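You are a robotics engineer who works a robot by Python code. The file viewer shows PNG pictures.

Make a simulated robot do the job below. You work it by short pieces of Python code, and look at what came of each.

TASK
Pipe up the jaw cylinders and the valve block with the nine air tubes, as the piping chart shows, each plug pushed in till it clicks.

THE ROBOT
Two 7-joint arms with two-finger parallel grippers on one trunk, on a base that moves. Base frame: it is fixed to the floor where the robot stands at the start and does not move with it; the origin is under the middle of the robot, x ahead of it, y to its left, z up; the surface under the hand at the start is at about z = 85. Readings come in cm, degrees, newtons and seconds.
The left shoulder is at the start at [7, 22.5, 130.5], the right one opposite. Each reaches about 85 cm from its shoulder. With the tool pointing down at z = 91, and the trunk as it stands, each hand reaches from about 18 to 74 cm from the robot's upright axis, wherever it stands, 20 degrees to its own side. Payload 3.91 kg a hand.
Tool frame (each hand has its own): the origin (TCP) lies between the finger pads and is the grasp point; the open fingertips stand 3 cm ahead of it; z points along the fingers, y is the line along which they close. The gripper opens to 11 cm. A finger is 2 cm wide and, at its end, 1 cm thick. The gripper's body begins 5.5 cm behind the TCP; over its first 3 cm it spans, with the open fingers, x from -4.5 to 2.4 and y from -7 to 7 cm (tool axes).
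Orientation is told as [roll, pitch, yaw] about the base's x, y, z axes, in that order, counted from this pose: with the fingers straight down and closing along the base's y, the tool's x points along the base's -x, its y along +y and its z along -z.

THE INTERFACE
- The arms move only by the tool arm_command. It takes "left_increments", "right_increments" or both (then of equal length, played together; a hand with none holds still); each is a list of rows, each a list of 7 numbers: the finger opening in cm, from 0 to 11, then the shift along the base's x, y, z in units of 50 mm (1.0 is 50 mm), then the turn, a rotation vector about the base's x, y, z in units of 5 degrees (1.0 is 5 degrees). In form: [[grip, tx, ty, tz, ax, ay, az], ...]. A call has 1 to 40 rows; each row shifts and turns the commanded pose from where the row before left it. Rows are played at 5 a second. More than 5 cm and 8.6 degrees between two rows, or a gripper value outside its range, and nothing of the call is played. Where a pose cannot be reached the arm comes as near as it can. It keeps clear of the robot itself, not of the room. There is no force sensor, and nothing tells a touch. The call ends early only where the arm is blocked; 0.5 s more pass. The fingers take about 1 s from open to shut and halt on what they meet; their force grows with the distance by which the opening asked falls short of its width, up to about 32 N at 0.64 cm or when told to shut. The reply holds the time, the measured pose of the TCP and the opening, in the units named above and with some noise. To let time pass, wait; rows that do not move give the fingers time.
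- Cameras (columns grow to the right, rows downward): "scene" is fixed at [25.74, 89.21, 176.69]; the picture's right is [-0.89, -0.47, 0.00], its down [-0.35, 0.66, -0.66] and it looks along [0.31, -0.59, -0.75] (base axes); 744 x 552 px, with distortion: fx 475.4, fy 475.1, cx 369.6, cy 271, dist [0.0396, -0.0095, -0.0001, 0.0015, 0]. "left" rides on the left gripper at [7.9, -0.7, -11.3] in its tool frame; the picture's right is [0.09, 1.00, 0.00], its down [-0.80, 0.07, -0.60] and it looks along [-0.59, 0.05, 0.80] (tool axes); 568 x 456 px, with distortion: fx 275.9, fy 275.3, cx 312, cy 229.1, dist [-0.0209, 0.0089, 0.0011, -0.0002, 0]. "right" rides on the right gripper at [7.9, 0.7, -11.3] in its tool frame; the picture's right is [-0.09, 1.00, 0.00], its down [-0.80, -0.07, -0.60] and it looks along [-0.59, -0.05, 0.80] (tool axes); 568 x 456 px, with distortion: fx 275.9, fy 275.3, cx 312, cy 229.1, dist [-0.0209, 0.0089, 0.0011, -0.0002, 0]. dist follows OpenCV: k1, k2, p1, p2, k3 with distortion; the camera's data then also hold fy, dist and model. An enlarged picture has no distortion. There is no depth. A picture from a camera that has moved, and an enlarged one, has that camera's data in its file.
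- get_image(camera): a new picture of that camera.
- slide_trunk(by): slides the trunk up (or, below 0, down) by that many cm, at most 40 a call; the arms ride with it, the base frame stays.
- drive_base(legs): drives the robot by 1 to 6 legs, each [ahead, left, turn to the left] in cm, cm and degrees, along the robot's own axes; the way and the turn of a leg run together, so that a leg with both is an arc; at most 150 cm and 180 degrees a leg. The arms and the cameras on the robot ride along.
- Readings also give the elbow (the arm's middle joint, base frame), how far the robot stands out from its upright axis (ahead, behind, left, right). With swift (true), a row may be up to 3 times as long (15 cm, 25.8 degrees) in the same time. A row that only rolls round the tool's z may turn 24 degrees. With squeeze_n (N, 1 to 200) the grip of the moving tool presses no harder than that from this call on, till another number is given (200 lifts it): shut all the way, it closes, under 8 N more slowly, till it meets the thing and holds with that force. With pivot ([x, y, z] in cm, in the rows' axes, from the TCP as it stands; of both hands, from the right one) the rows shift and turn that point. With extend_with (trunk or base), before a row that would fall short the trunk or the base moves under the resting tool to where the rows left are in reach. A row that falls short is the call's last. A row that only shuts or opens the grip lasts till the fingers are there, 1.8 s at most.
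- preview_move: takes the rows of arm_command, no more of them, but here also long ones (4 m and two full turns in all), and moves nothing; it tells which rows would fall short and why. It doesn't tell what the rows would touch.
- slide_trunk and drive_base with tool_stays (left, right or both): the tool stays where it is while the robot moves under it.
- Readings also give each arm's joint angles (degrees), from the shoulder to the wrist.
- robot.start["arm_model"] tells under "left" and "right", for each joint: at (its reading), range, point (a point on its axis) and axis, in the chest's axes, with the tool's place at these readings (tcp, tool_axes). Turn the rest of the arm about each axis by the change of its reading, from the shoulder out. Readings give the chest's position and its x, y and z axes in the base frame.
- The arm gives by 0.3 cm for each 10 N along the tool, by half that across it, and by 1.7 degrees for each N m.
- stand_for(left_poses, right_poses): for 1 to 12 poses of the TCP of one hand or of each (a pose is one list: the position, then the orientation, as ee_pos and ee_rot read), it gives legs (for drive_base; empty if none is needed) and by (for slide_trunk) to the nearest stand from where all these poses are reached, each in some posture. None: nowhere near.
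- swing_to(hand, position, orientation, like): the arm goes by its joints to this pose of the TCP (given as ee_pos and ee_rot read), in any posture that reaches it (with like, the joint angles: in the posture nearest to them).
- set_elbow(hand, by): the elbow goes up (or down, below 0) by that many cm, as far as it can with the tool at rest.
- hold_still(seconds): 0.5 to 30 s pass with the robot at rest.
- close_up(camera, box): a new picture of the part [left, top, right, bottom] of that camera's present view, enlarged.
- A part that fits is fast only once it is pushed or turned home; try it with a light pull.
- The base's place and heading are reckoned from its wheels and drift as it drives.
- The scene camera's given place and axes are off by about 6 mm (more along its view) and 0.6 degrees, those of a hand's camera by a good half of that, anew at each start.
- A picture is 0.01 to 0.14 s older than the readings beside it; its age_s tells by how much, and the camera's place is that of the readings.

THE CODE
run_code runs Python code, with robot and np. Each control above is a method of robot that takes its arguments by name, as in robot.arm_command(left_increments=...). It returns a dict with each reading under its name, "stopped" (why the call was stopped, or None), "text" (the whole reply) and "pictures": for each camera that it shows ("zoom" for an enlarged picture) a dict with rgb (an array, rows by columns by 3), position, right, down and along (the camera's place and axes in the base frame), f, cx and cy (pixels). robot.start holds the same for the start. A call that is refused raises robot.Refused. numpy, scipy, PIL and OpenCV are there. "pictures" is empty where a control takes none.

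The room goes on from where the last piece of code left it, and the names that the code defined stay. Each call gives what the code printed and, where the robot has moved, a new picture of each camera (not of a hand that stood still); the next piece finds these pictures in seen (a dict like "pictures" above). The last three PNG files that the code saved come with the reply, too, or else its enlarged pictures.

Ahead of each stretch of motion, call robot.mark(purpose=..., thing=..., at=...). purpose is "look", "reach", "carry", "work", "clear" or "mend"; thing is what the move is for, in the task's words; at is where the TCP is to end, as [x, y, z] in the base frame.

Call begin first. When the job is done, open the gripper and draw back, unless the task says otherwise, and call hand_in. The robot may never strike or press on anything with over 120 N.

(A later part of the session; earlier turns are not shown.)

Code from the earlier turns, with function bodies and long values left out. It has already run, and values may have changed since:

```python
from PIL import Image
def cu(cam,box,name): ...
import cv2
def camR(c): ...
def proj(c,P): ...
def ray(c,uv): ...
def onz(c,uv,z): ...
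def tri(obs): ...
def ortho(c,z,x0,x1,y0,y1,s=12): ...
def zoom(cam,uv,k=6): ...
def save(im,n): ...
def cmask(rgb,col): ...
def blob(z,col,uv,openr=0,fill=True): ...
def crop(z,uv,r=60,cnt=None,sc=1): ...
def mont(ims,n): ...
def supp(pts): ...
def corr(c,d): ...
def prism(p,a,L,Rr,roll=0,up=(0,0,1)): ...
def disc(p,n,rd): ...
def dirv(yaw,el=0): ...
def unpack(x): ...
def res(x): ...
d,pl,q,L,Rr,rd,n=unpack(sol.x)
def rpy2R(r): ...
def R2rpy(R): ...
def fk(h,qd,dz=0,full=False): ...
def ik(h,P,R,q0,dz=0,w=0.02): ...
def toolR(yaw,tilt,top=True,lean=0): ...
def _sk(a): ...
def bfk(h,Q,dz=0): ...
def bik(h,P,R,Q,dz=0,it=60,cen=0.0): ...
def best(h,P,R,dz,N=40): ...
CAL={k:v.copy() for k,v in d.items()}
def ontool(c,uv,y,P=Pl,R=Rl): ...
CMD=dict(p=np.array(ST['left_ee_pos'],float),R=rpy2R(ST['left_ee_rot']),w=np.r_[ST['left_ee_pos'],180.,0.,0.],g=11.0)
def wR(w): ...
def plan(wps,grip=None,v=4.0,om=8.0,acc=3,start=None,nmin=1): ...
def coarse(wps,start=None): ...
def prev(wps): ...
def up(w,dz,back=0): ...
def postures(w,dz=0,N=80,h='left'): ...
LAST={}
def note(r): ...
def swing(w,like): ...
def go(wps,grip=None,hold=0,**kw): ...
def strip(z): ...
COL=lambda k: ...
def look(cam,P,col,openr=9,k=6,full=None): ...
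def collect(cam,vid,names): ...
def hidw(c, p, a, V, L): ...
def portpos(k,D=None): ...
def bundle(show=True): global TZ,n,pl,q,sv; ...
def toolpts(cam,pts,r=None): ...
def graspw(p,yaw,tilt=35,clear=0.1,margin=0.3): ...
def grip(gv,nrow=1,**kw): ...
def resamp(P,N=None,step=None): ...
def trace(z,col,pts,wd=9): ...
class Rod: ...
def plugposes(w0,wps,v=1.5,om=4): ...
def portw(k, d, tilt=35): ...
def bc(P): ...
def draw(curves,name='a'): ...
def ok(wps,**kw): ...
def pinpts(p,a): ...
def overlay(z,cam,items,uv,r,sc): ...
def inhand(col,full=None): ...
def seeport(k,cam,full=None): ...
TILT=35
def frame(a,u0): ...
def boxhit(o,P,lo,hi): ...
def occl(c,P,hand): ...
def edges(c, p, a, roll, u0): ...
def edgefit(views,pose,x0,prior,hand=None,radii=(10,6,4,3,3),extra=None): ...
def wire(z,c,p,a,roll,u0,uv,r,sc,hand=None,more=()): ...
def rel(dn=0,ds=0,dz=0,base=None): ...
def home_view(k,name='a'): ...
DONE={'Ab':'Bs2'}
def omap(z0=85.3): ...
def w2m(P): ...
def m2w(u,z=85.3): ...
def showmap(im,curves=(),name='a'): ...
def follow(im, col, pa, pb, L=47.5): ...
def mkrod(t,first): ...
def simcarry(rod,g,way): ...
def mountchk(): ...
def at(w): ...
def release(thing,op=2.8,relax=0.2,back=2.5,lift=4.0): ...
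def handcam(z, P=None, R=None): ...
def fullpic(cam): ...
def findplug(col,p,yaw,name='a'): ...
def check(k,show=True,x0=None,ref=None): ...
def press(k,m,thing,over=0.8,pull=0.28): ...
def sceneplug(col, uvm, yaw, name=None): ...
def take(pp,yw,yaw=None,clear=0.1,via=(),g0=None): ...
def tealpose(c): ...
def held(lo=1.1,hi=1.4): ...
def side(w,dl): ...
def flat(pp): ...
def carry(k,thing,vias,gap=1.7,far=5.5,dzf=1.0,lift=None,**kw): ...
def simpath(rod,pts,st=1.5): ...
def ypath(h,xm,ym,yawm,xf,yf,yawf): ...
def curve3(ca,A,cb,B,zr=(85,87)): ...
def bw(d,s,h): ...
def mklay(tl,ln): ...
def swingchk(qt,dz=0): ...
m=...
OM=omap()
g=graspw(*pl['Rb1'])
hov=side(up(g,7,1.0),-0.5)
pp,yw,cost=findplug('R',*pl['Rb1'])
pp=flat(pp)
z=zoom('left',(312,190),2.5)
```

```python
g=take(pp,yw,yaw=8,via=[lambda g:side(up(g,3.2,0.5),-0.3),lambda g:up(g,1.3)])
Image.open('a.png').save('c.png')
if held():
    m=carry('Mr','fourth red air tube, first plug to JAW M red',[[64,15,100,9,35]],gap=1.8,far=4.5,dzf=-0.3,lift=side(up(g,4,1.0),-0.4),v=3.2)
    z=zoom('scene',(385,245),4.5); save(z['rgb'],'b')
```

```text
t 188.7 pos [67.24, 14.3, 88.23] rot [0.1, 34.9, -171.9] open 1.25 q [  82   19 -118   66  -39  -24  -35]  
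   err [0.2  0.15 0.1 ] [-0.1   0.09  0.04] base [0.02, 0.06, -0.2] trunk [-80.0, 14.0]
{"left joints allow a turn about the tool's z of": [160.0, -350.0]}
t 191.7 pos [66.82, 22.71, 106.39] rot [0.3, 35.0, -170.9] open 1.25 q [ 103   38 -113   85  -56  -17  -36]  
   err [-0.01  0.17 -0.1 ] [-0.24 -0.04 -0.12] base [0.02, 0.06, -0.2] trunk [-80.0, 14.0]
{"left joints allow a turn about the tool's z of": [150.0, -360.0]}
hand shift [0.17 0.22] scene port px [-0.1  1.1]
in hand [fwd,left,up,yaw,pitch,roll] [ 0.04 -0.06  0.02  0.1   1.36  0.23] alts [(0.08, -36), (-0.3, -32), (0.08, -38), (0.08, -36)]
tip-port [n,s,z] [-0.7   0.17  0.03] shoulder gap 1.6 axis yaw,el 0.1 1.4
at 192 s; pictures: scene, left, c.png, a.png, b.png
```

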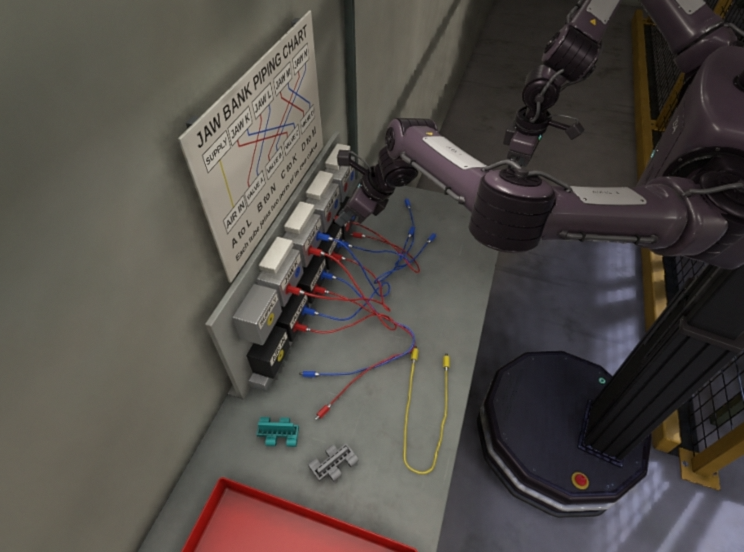

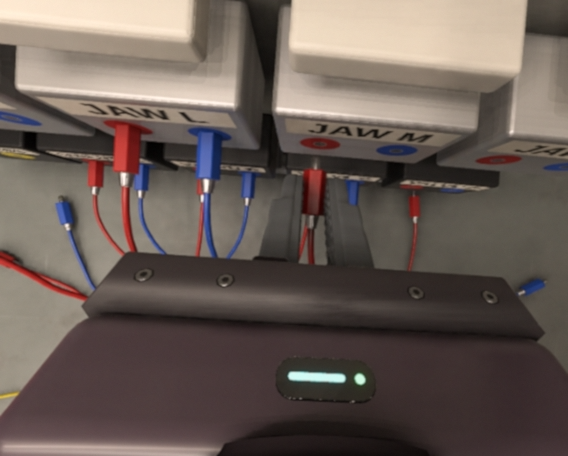

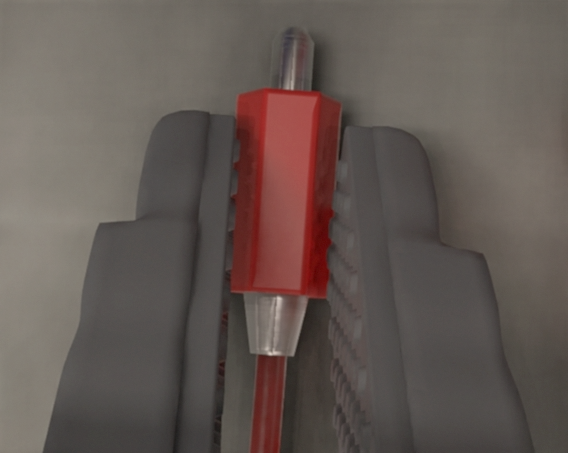

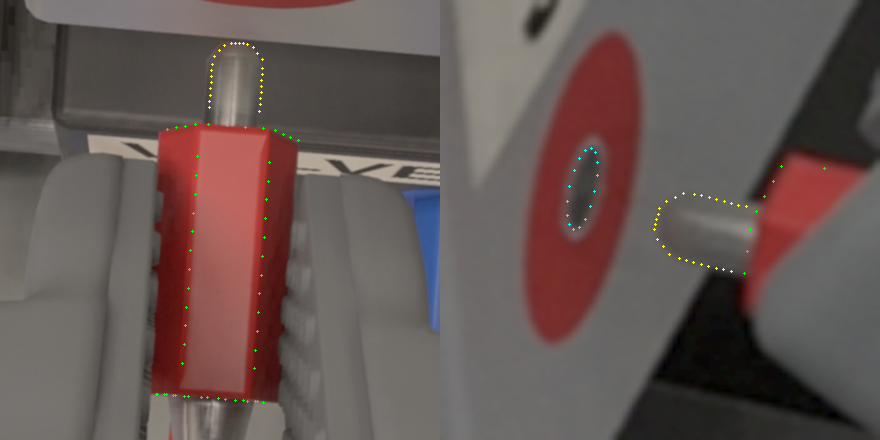

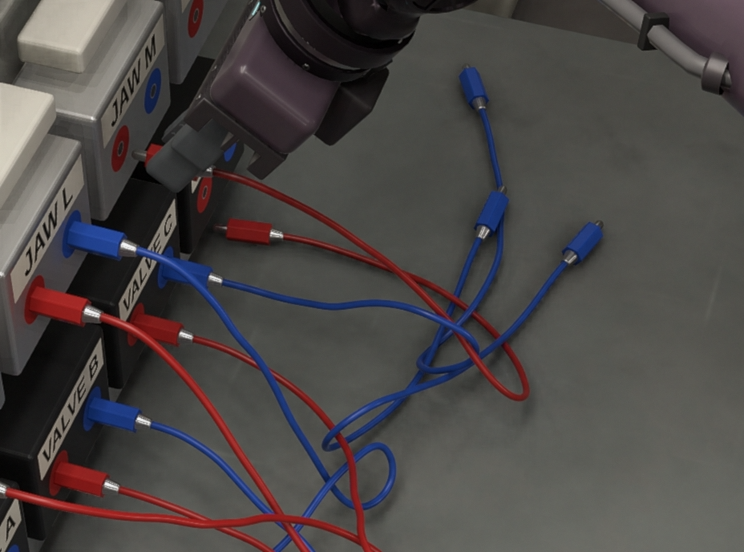

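```python
press('Mr',m,'red plug into JAW M red',over=0.85,pull=0.22)
cs=corr(fullpic('scene'),CAL['scene']); p_=onz(cs,(357,235),85.6); pl['Rb2']=sceneplug('R',p_,10)
z=zoom('scene',(385,245),5.5); save(z['rgb'],'b')
```

```text
t 193.7 pos [68.53, 22.91, 106.59] rot [0.0, 34.2, -171.1] open 1.25 q [ 102   35 -113   78  -56  -14  -39]  
   err [-0.75  0.15  0.12] [-0.12  0.79 -0.15] base [0.0, 0.06, -0.2] trunk [-80.0, 14.0]
{"left joints allow a turn about the tool's z of": [150.0, -360.0]}
lag under push 0.71 chest x 0.02
t 194.6 pos [68.57, 22.9, 106.45] rot [0.1, 35.2, -170.8] open 1.25 q [ 102   36 -112   81  -55  -16  -38]  
   err [ 0.35  0.31 -0.02] [-0.05 -0.21  0.09] base [0.05, 0.06, -0.2] trunk [-80.0, 14.0]
{"left joints allow a turn about the tool's z of": [150.0, -360.0]}
lag under pull -0.4 chest x 0.72
scene plug [72.08  9.34 85.56] 15.9 cost 1.8 d,s [-1.526 -2.095]
at 195 s; pictures: scene, left, a.png, b.png
```

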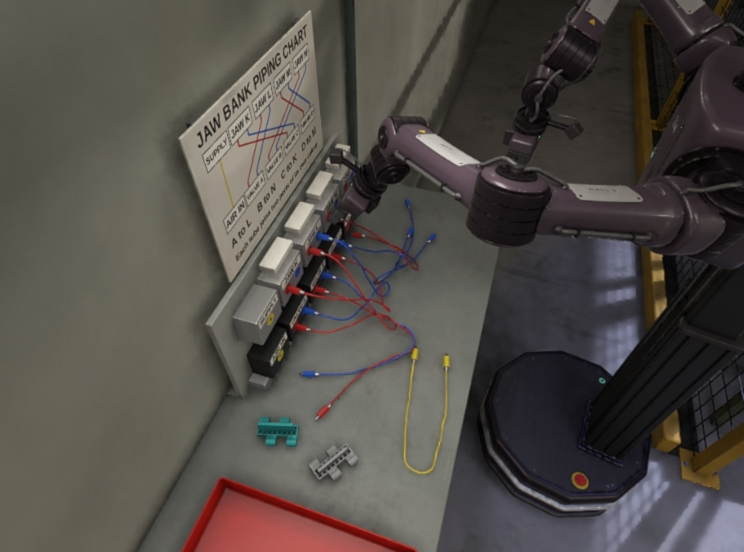

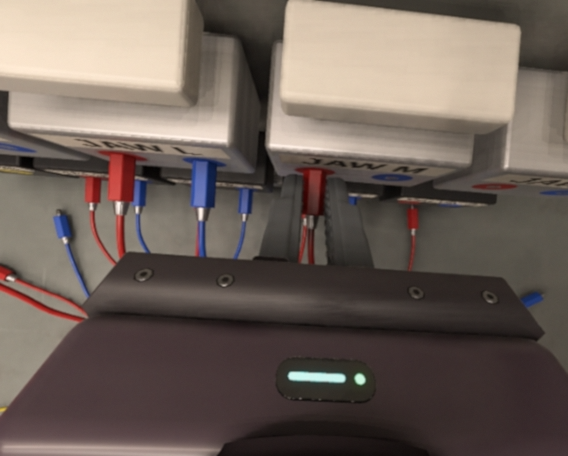

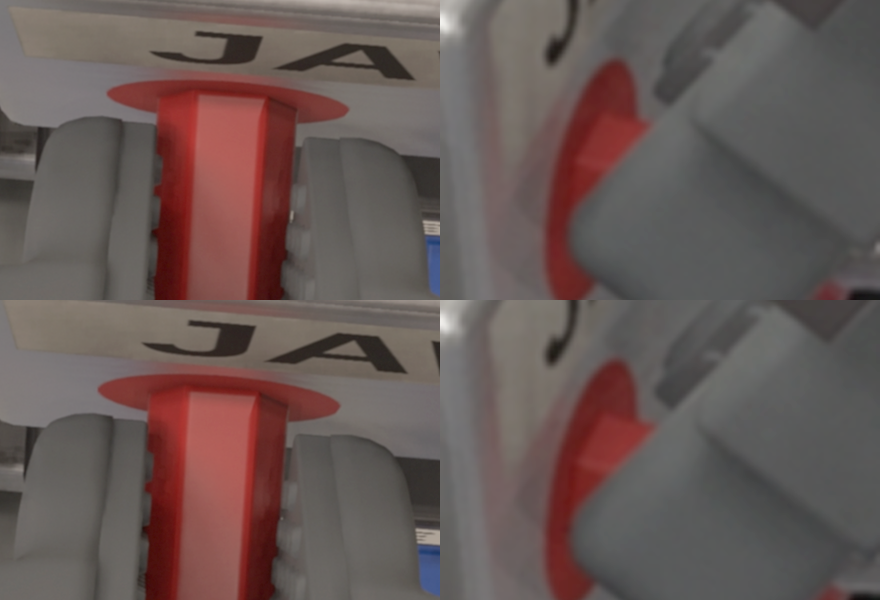

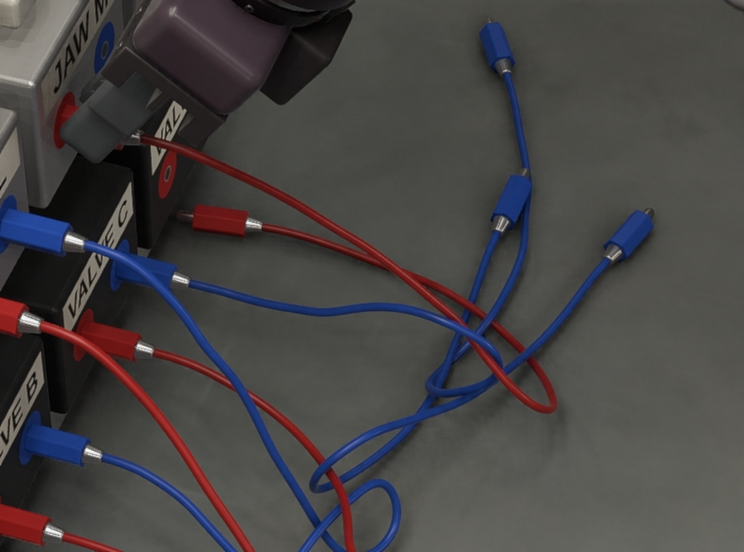

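```python
DONE['Mr']='Rb1'
release('red plug in JAW M red',op=2.8,relax=0.35,back=2.3,lift=3.0)
g=graspw(pl['Rb2'][0],11); robot.mark(purpose='reach',thing='fourth red air tube, second plug',at=at(g))
hov=up(g,4.5,2.8); way=[np.r_[bw(7,0,21.5),10,35],hov]
if ok(way+[g]):
    go(way,hold=1); pp,yw,cost=findplug('R',*pl['Rb2']); pp=flat(pp); print(bc(pp))
```

```text
t 196.5 pos [66.47, 22.49, 109.45] rot [0.4, 35.2, -170.9] open 2.83 q [ 106   39 -110   87  -60  -16  -35]  
   err [ 0.18  0.21 -0.02] [-0.29 -0.25 -0.18] base [0.02, 0.06, -0.2] trunk [-80.0, 14.0]
{"left joints allow a turn about the tool's z of": [150.0, -230.0]}
t 198.7 pos [68.02, 8.53, 92.39] rot [-0.1, 35.0, -168.9] open 2.83 q [  86   10 -116   62  -49  -23  -26]  
   err [ 0.2   0.02 -0.24] [0.08 0.02 0.16] base [0.02, 0.06, -0.2] trunk [-80.0, 14.0]
{"left joints allow a turn about the tool's z of": [170.0, -350.0]}
plug [71.86  9.27 85.72] yaw 16.3 moved [-0.23 -0.07  0.16] cost 3.7
[[-1.731 -2.132  0.56 ]]
at 199 s; pictures: scene, left, a.png
```

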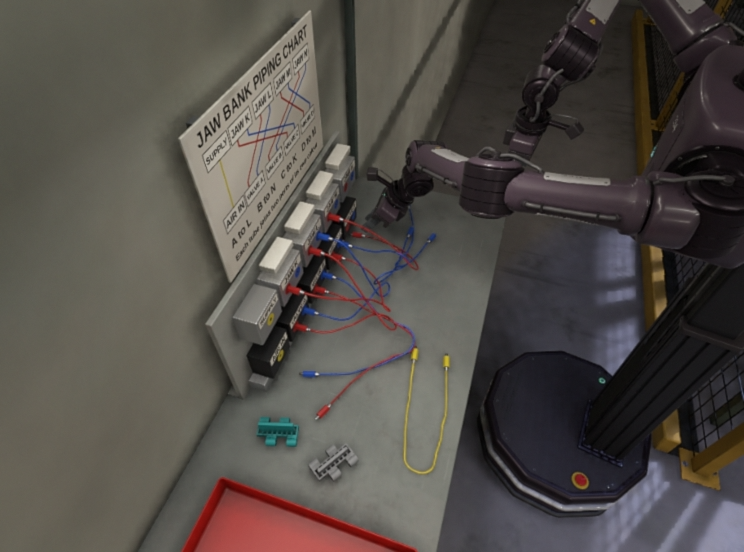

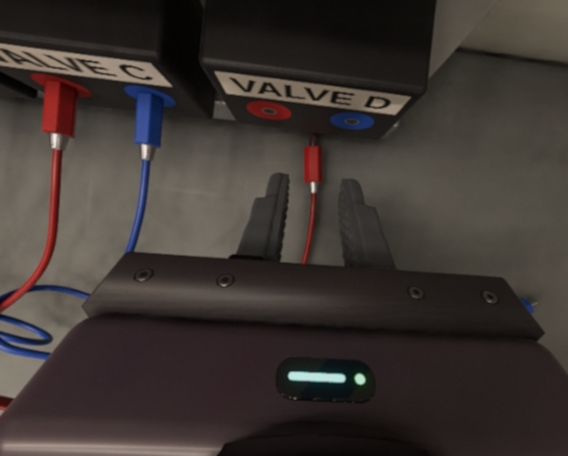

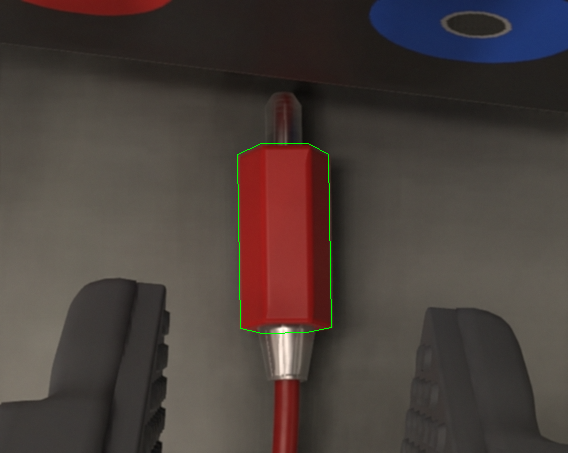

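```python
g=take(pp,yw,yaw=12,clear=0.17,via=[lambda g:up(g,1.4,0.8)])
Image.open('a.png').save('c.png')
if held():
    m=carry('Dr','fourth red air tube, second plug to VALVE D red',[],gap=1.9,far=3.0,dzf=-1.2,lift=up(g,0.9,1.6),v=2.2,acc=2)
```

```text
t 201.2 pos [70.55, 8.97, 88.25] rot [-0.2, 34.9, -167.8] open 1.29 q [  79    4 -118   45  -44  -19  -32]  
   err [0.21 0.06 0.05] [0.14 0.13 0.31] base [0.02, 0.06, -0.2] trunk [-80.0, 14.0]
{"left joints allow a turn about the tool's z of": [160.0, -320.0]}
t 202.6 pos [68.6, 11.85, 93.49] rot [-0.2, 34.9, -171.0] open 1.29 q [  88   16 -117   65  -47  -22  -31]  
   err [0.14 0.21 0.02] [0.15 0.12 0.06] base [0.02, 0.06, -0.2] trunk [-80.0, 14.0]
{"left joints allow a turn about the tool's z of": [160.0, -360.0]}
hand shift [0.19 0.14] scene port px [-53.7 -39. ]
in hand [fwd,left,up,yaw,pitch,roll] [ 0.11 -0.07 -0.05 -1.04  2.53  2.17] alts [(0.04, -42), (0.04, -42), (0.04, -42), (0.05, -39)]
tip-port [n,s,z] [-0.7   0.03 -0.01] shoulder gap 1.6 axis yaw,el -1.0 2.5
at 203 s; pictures: scene, left, c.png, a.png
```

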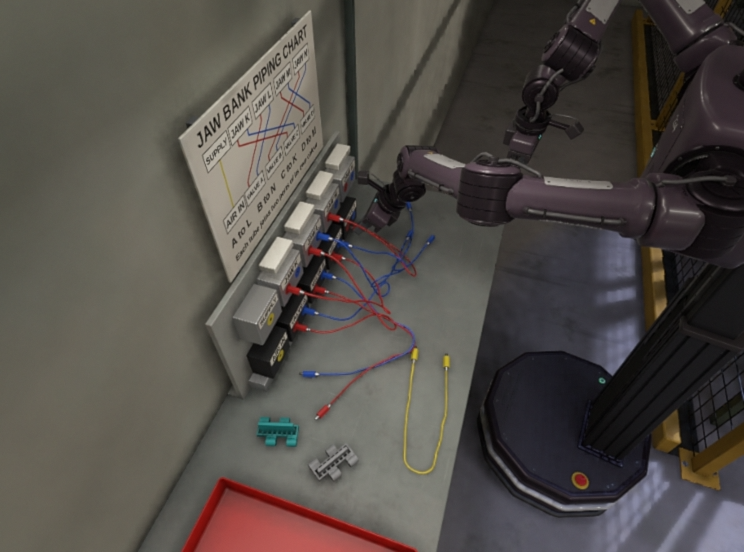

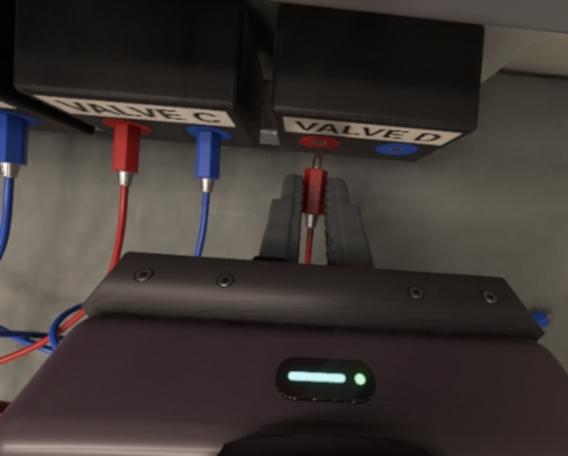

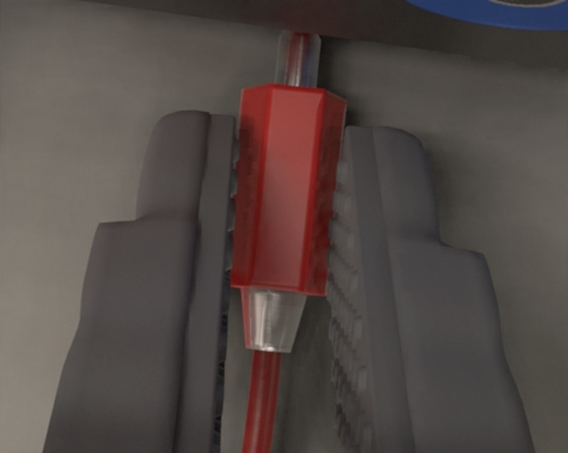

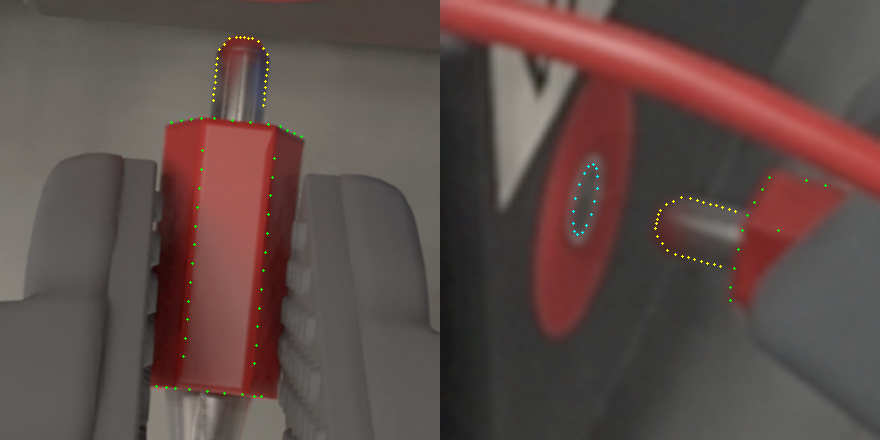

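```python
press('Dr',m,'red plug into VALVE D red',over=0.85,pull=0.22)
z=zoom('scene',(400,250),6); save(z['rgb'],'b')
z=zoom('right',(345,225),3.5); save(z['rgb'],'c')
```

```text
t 204.6 pos [70.39, 12.13, 93.53] rot [-0.2, 34.1, -171.3] open 1.28 q [  87   13 -116   58  -46  -18  -34]  
   err [-0.5   0.13  0.06] [ 0.02  0.91 -0.24] base [0.0, 0.06, -0.2] trunk [-80.0, 14.0]
{"left joints allow a turn about the tool's z of": [160.0, -360.0]}
lag under push 0.47 chest x 0.13
NOT AS EXPECTED
at 205 s; pictures: scene, left, a.png, b.png, c.png
```

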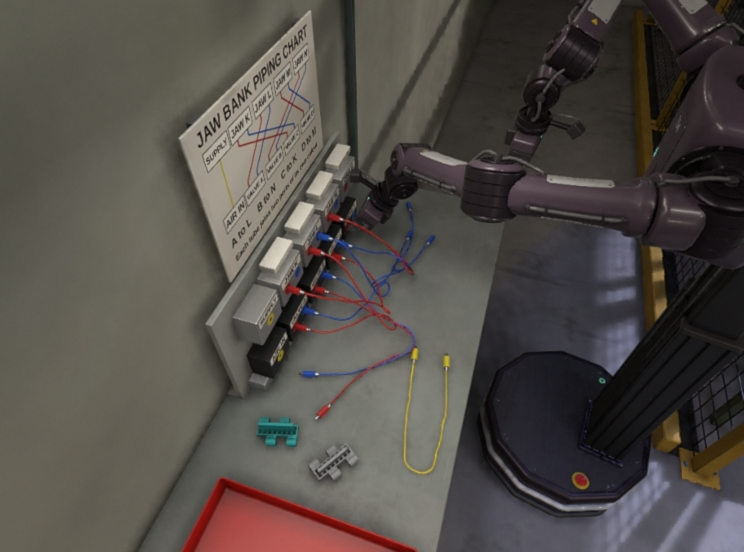

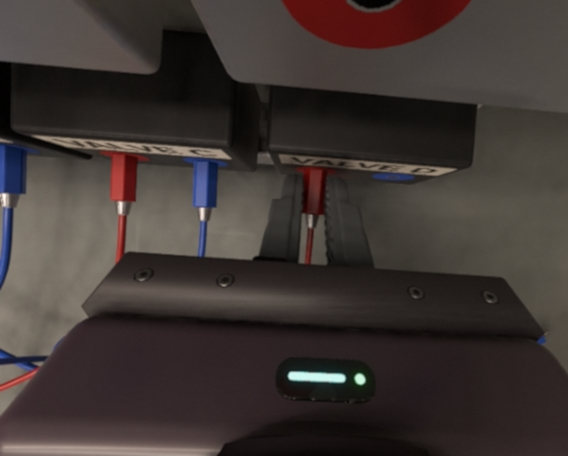

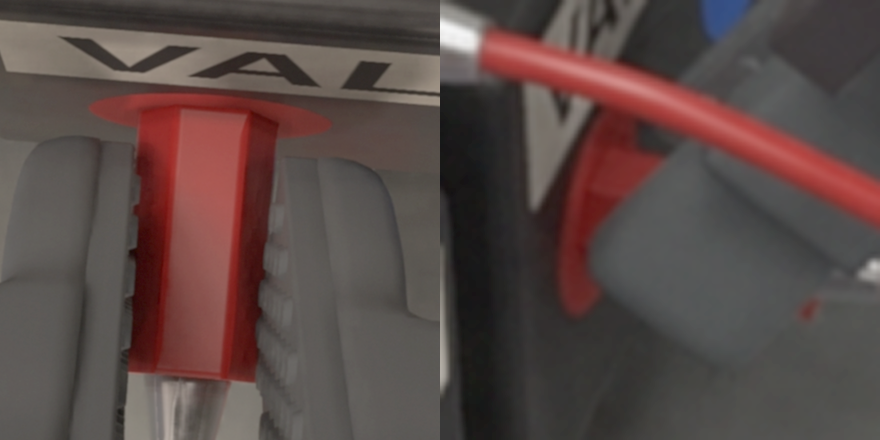

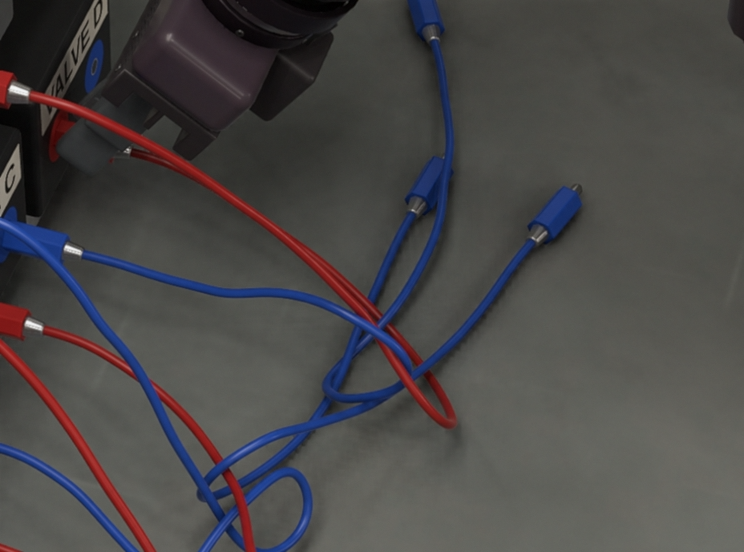

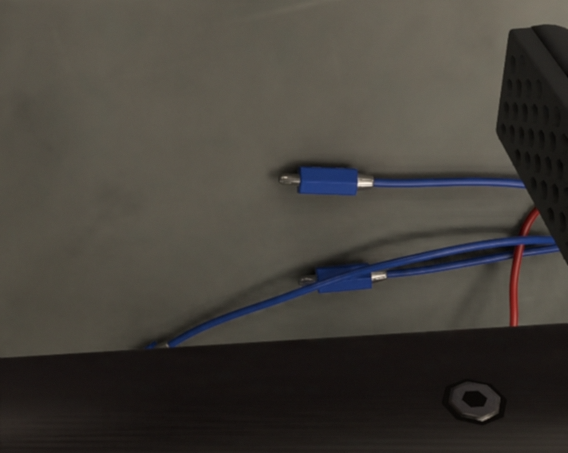

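```python
def pulltest(k,back):
    h1=home_view(k,None); go([rel(-back)],v=0.4,acc=1,hold=1); h2=home_view(k,None)
    print('lag under pull',round((CMD['p']-LAST['left_ee_pos'])@n,2),'chest x',LAST['chest position'][0]); save(np.vstack([h1[20:320],h2[20:320]]),'a')
pulltest('Dr',1.07)
cs=corr(z_:=zoom('scene',(400,250),6),CAL['scene']); cr=corr(zr:=zoom('right',(345,225),3.5),CAL['right'])
print('Ba1',onz(cs,(428,185),85.6),onz(cr,(343,279),85.6),'Ba2',onz(cs,(555,212),85.6),onz(cr,(328,181),85.6))
Sr=trace(zr,'B',[(175,341),(230,315),(290,294),(350,273),(420,254),(500,243)],5); Ss=trace(z_,'B',[(437,45),(443,100),(450,150),(442,215),(420,270),(385,325),(360,352)],7)
print(curve3(cr,Sr[::5],cs,Ss,(85,91)))
```

```text
t 205.4 pos [70.25, 12.11, 93.48] rot [-0.1, 35.3, -171.0] open 1.28 q [  87   14 -116   61  -46  -20  -33]  
   err [0.42 0.28 0.01] [ 0.13 -0.28  0.01] base [0.06, 0.06, -0.2] trunk [-80.0, 14.0]
{"left joints allow a turn about the tool's z of": [160.0, -360.0]}
lag under pull -0.46 chest x 0.77
Ba1 [59.429  2.82  85.6  ] [59.562  2.758 85.6  ] Ba2 [53.619  1.776 85.6  ] [53.736  1.972 85.6  ]
[[62.946 -5.89  85.56   0.051]
 [62.014 -4.42  85.62   0.102]
 [61.231 -2.929 85.78   0.122]
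 [60.434 -1.465 86.09   0.092]
 [59.705 -0.047 86.33   0.049]
 [59.14   1.348 86.37   0.115]
 [58.682  2.739 86.36   0.006]
 [58.257  4.117 86.31   0.045]
 [57.776  5.454 86.56   0.105]
 [57.479  6.814 86.6    0.02 ]
 [57.381  8.241 86.37   0.029]
 [57.351  9.686 86.19   0.098]]
at 205 s; pictures: scene, right, a.png
```

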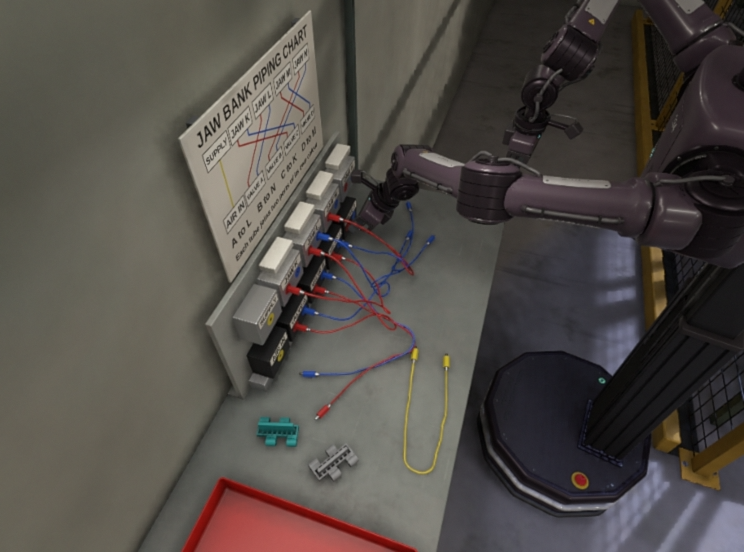

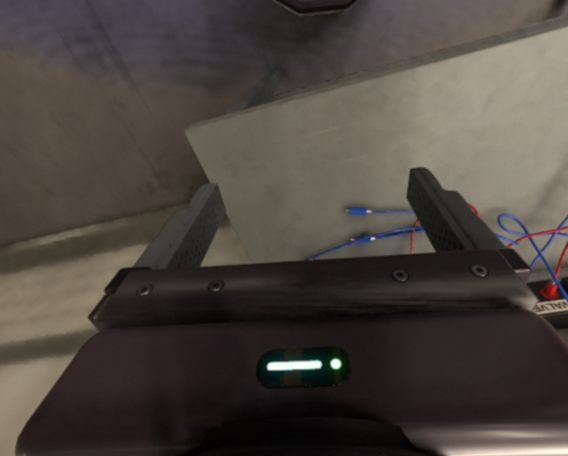

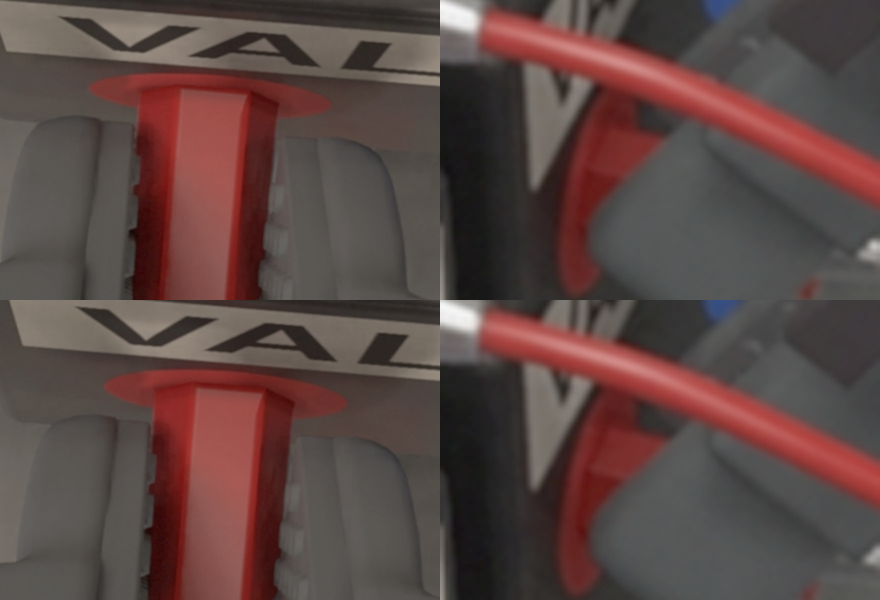

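```python
DONE['Dr']='Rb2'
pl['Ba1']=(np.array([59.5,2.8,85.56]),-87.); pl['Ba2']=(np.array([53.7,1.9,85.56]),-92.)
cs=corr(fullpic('scene'),CAL['scene']); pl['Bb2']=sceneplug('B',onz(cs,(409,206),85.6),-58)
release('red plug in VALVE D red',relax=0.4,back=2.0,lift=3.5)
g=graspw(pl['Bb2'][0],pl['Bb2'][1]+6); robot.mark(purpose='reach',thing='third blue air tube, second plug',at=at(g))
way=[[65.5,2,97,-25,35],up(g,4.5)]
if ok(way+[g]):
    go(way,grip=3.2,hold=1); pp,yw,cost=findplug('B',*pl['Bb2']); pp=flat(pp)
```

```text
scene plug [64.45 -7.91 85.56] -56.8 cost 2.7 d,s [-11.779 -17.929]
t 207.6 pos [68.68, 11.7, 97.03] rot [0.0, 35.3, -171.0] open 2.85 q [  92   17 -116   70  -50  -21  -29]  
   err [0.43 0.12 0.06] [ 0.05 -0.3  -0.05] base [0.02, 0.06, -0.2] trunk [-80.0, 14.0]
{"left joints allow a turn about the tool's z of": [160.0, -360.0]}
t 210.4 pos [63.69, -6.46, 92.6] rot [0.0, 35.1, 129.1] open 3.16 q [  88    6 -124   63  -24    4  -74]  
   err [ 0.22  0.26 -0.03] [-0.08 -0.06 -0.07] base [0.02, 0.06, -0.2] trunk [-80.0, 14.0]
{"left joints allow a turn about the tool's z of": [120.0, -340.0]}
plug [64.24 -8.02 85.5 ] yaw -54.7 moved [-0.2  -0.11 -0.06] cost 2.2
at 210 s; pictures: scene, left, a.png
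```

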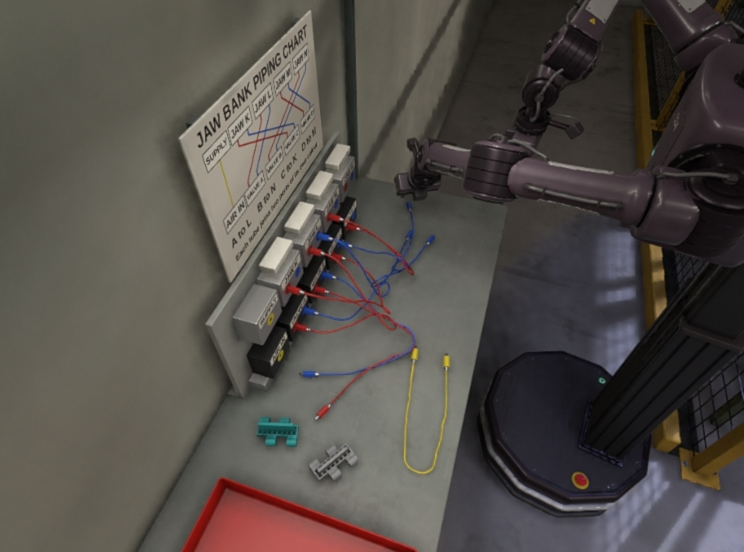

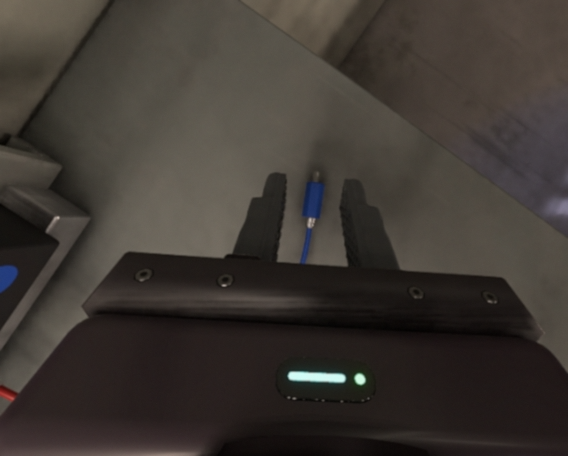

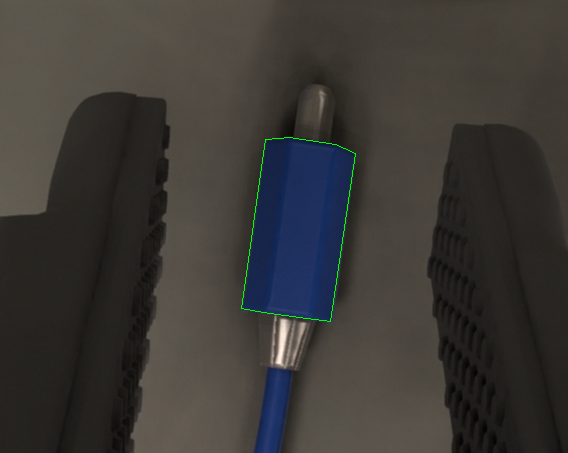

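```python
import inspect
fs=robot.get_image(camera='scene')['pictures']['scene']; fl=robot.get_image(camera='left')['pictures']['left']
z=robot.close_up(camera='scene',box=[180,130,600,440])['pictures']['zoom']
save(z['rgb'],'a'); save(fl['rgb'],'b')
OM=omap(); showmap(OM,name='c')
```

```text
at 210 s; pictures: a.png, b.png, c.png
```

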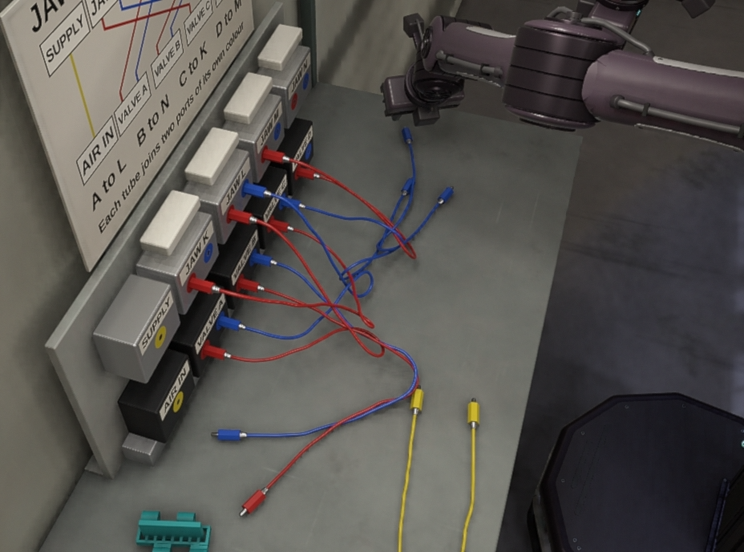

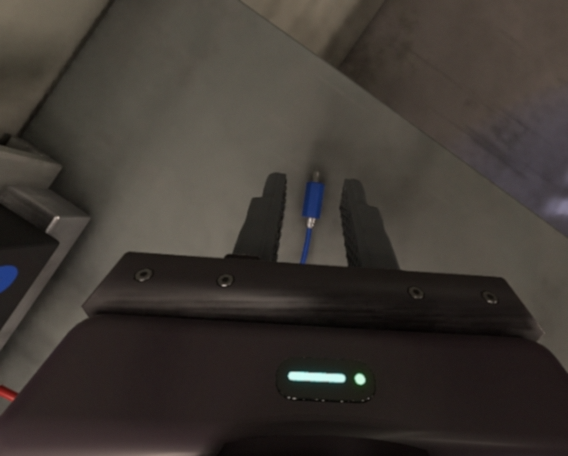

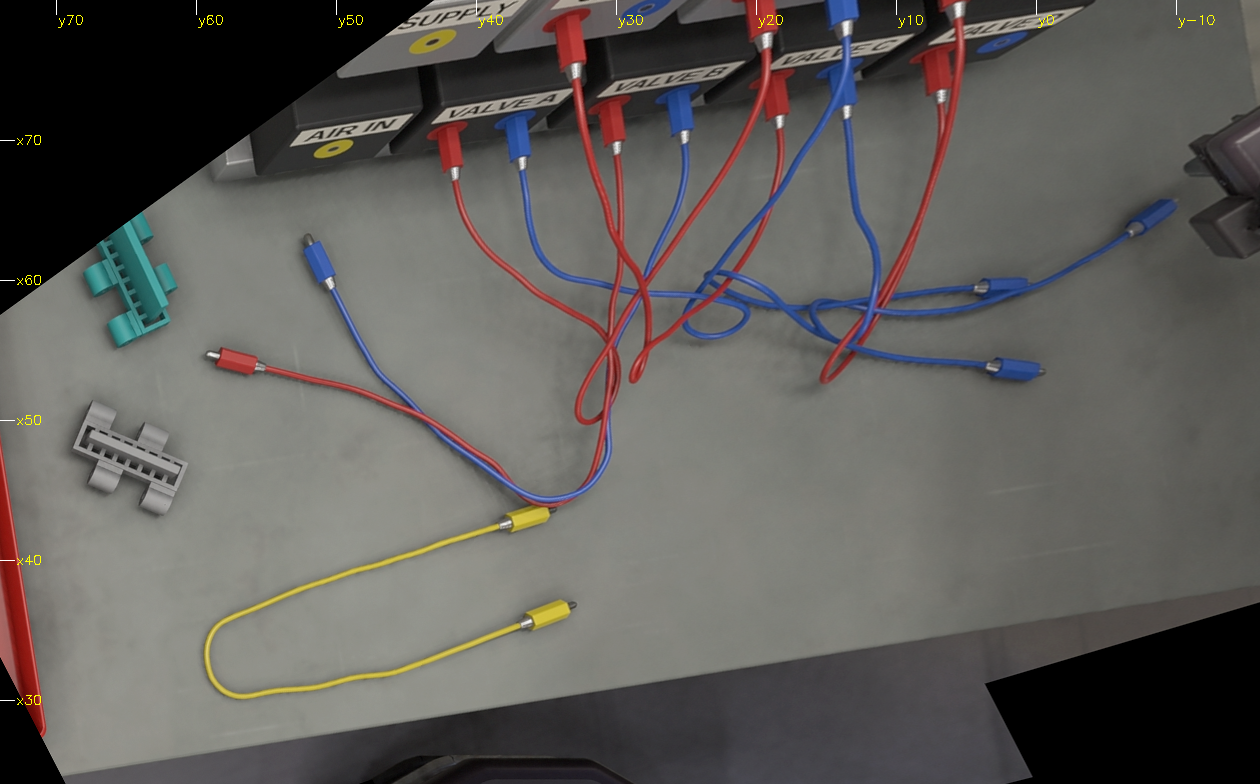

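```python
z=robot.close_up(camera='scene',box=[340,215,450,305])['pictures']['zoom']
save(np.clip(255*(z['rgb']/255.)**0.75,0,255).astype(np.uint8),'a')
print(np.round(bw(12,-12,14),1),np.round(bw(13,2,22),1),np.round(bw(11,16,23),1),np.round(bw(8,27,21),1), portw('Kb',5), bc(q['Kb']), bc(q['Cb']), bc(pp))
```

```text
[63.3 -2.1 99. ] [ 60.1  11.6 107. ] [ 59.9  25.7 108. ] [ 61.1  37.1 106. ] [ 60.936  39.256 106.493   9.05   35.   ] [[ 0.    29.203 18.962]] [[0.    7.154 5.935]] [[-11.995 -18.002   0.56 ]]
at 210 s; pictures: a.png
```

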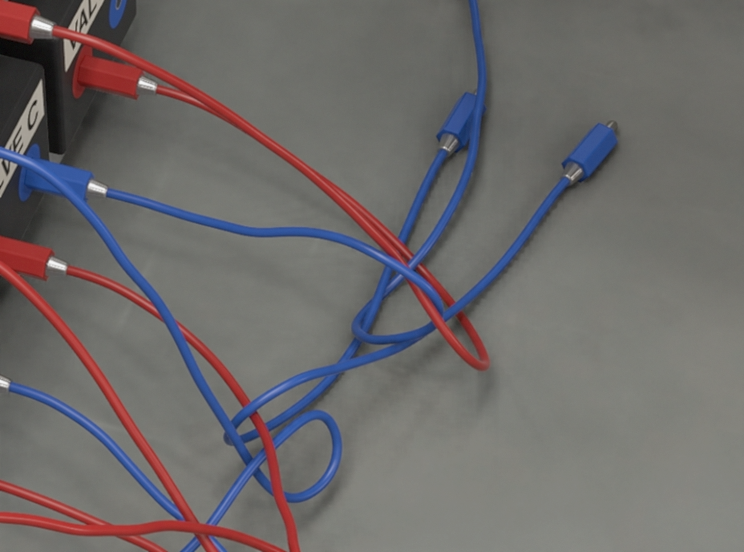

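```python
z=robot.close_up(camera='scene',box=[365,235,430,285])['pictures']['zoom']
im=np.clip(255*(z['rgb']/255.)**0.65,0,255).astype(np.uint8)
print(im.shape)
h,w=im.shape[:2]
save(cv2.resize(im[h//2-140:h//2+140,w//2-170:w//2+170],None,fx=3,fy=3,interpolation=cv2.INTER_CUBIC),'a')
```

```text
(552, 744, 3)
at 210 s; pictures: a.png
```

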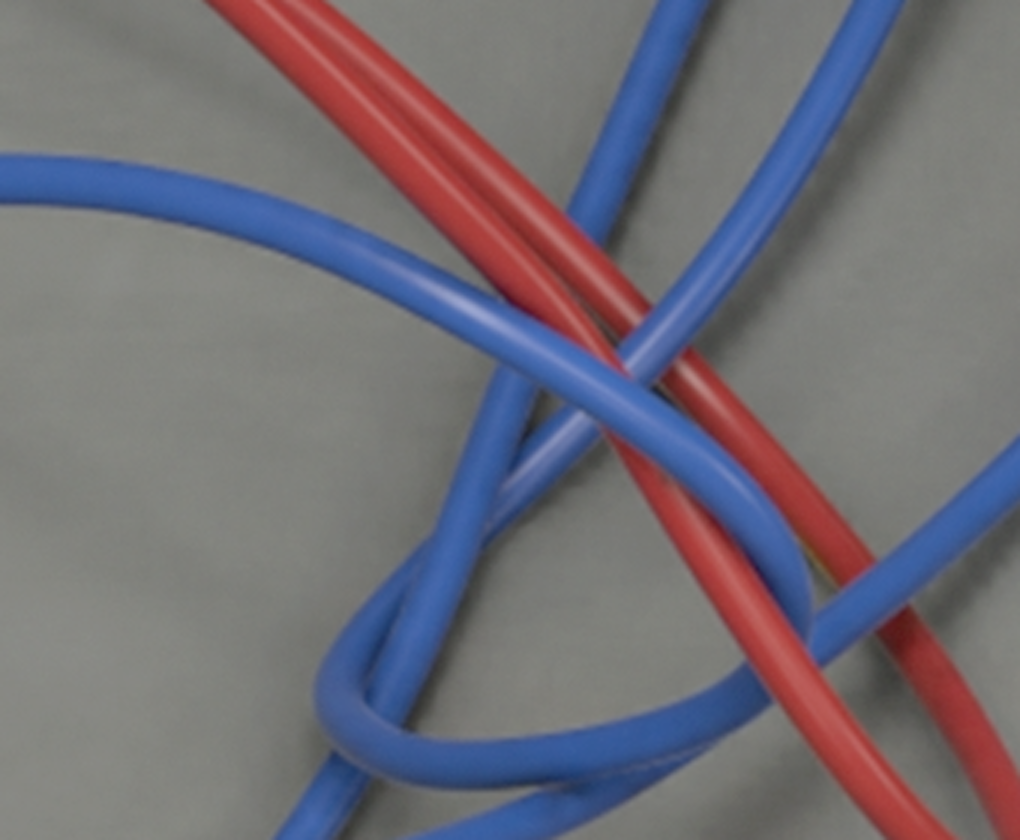

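```python
g=take(pp,yw,yaw=-52)
print(LAST['left_opening'], held())
```

```text
t 212.3 pos [63.55, -6.51, 88.11] rot [-0.1, 34.8, 127.8] open 1.25 q [  82    3 -126   56  -20    6  -77]  
   err [ 0.27  0.24 -0.02] [ 0.21  0.06 -0.14] base [0.02, 0.06, -0.2] trunk [-80.0, 14.0]
{"left joints allow a turn about the tool's z of": [110.0, -320.0]}
1.25 True
at 212 s; pictures: scene, left, a.png
```

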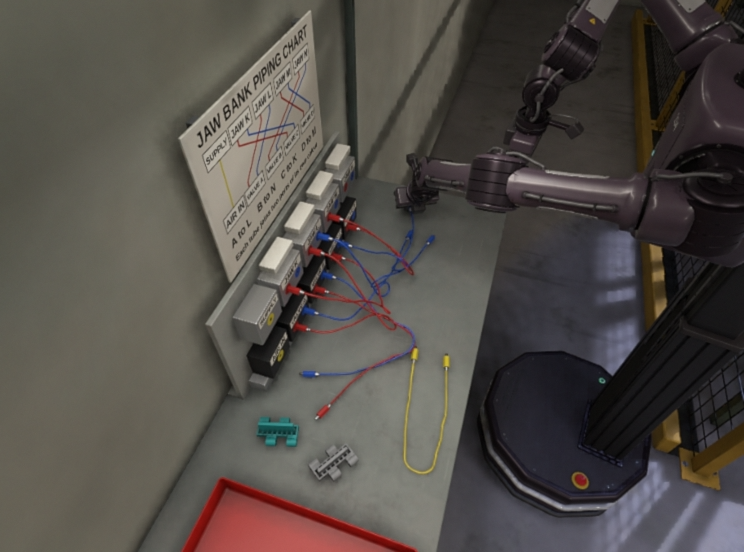

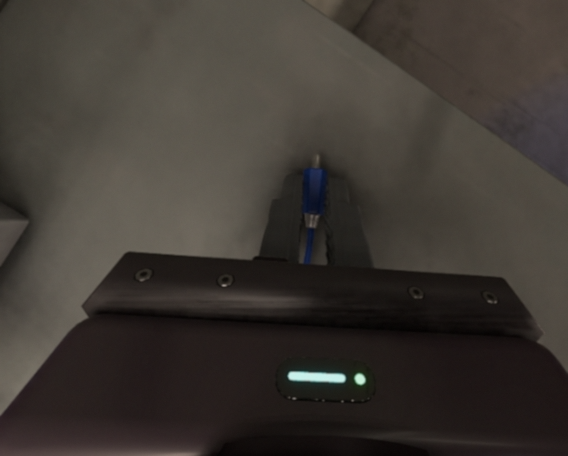

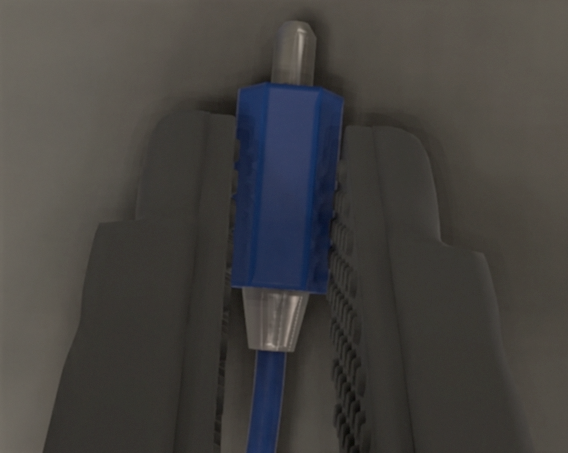

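```python
robot.mark(purpose='carry',thing='blue tube from valve C to jaw K',at=at(portw('Kb',0,TILT)))
way=[up(CMD['w'],3.5),np.r_[bw(13.5,-12,16.5),-35,TILT],np.r_[bw(14.5,2,24.5),-14,TILT],np.r_[bw(12.5,15,25.5),1,TILT]]
if ok(way+[np.r_[bw(9.5,26,23.5),8,TILT],up(portw('Kb',4.8),1),portw('Kb',-1)]):
    go(way,v=3.6,hold=1)
    z=robot.close_up(camera='scene',box=[250,150,490,330])['pictures']['zoom']; save(np.clip(255*(z['rgb']/255.)**0.75,0,255).astype(np.uint8),'a')
```

```text
t 216.4 pos [58.94, 24.76, 110.54] rot [0.1, 34.9, -179.0] open 0.02 q [ 117   53 -120  108  -57  -15  -38]  
   err [0.38 0.26 0.04] [-0.08  0.1  -0.06] base [0.02, 0.06, -0.2] trunk [-80.0, 14.0]
{"left joints allow a turn about the tool's z of": [140.0, -220.0]}
at 216 s; pictures: scene, left, a.png
```

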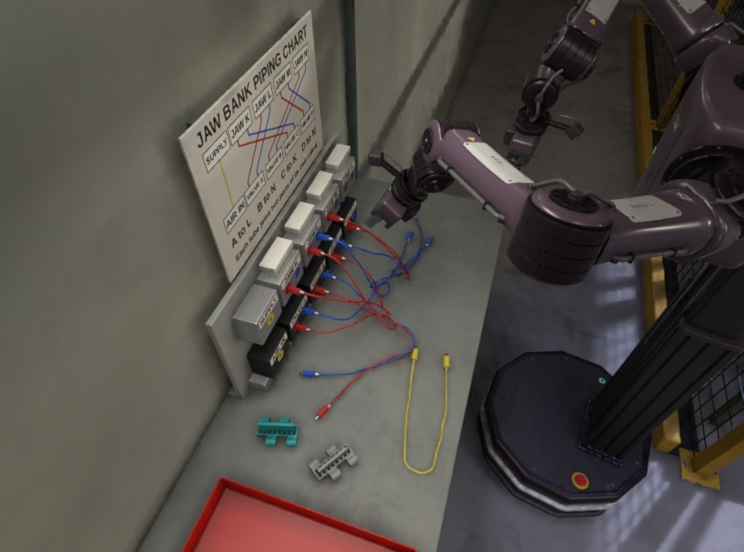

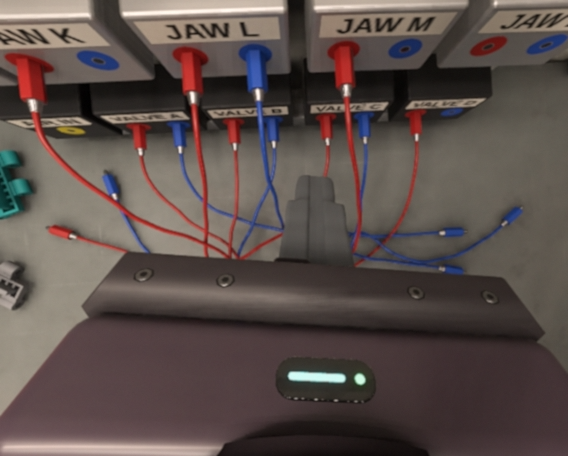

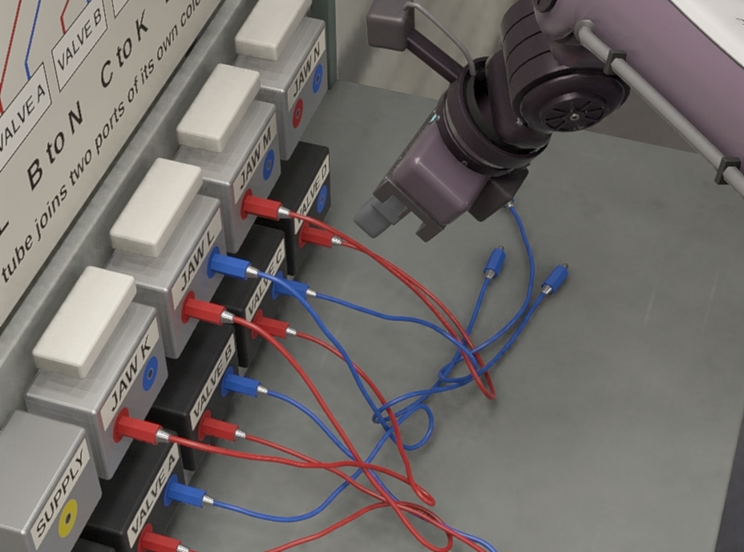

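```python
OM0=OM.copy(); OM=omap(); showmap(OM,name='a')
bl=(0.5*OM0+0.5*OM).astype(np.uint8)[100:480,600:1260]
save(cv2.resize(bl,None,fx=1.8,fy=1.8,interpolation=cv2.INTER_CUBIC),'b')
z=robot.close_up(camera='scene',box=[340,205,450,305])['pictures']['zoom']
save(np.clip(255*(z['rgb']/255.)**0.7,0,255).astype(np.uint8),'c')
print(LAST['text'])
```

```text
t: 216.4
left_ee_pos: [58.94, 24.76, 110.54]
left_ee_rot: [0.1, 34.9, -179.0]
left_opening: 0.02
left_joint angles: [117.0, 52.9, -119.9, 107.6, -56.7, -15.4, -37.6]
left_elbow: [24.83, 45.17, 138.51]
right_ee_pos: [37.32, -3.66, 110.83]
right_ee_rot: [0.0, 0.1, -0.1]
right_opening: 11.02
right_joint angles: [125.1, 19.8, -111.6, 119.1, -66.2, 24.4, -171.8]
right_elbow: [31.0, -30.88, 146.44]
left joints allow a turn about the tool's z of: [140.0, -220.0]
trunk travel left (down, up): [-80.0, 14.0]
robot x, y, heading: [0.02, 0.06, -0.2]
stands out: [61.4, 26.5, 53.3, 37.5]
chest position: [0.57, 0.07, 130.58]
chest axes: [[1.0, 0.0, -0.0041], [0.0, 1.0, -0.001], [0.0041, 0.001, 1.0]]
at 216 s; pictures: a.png, b.png, c.png
```

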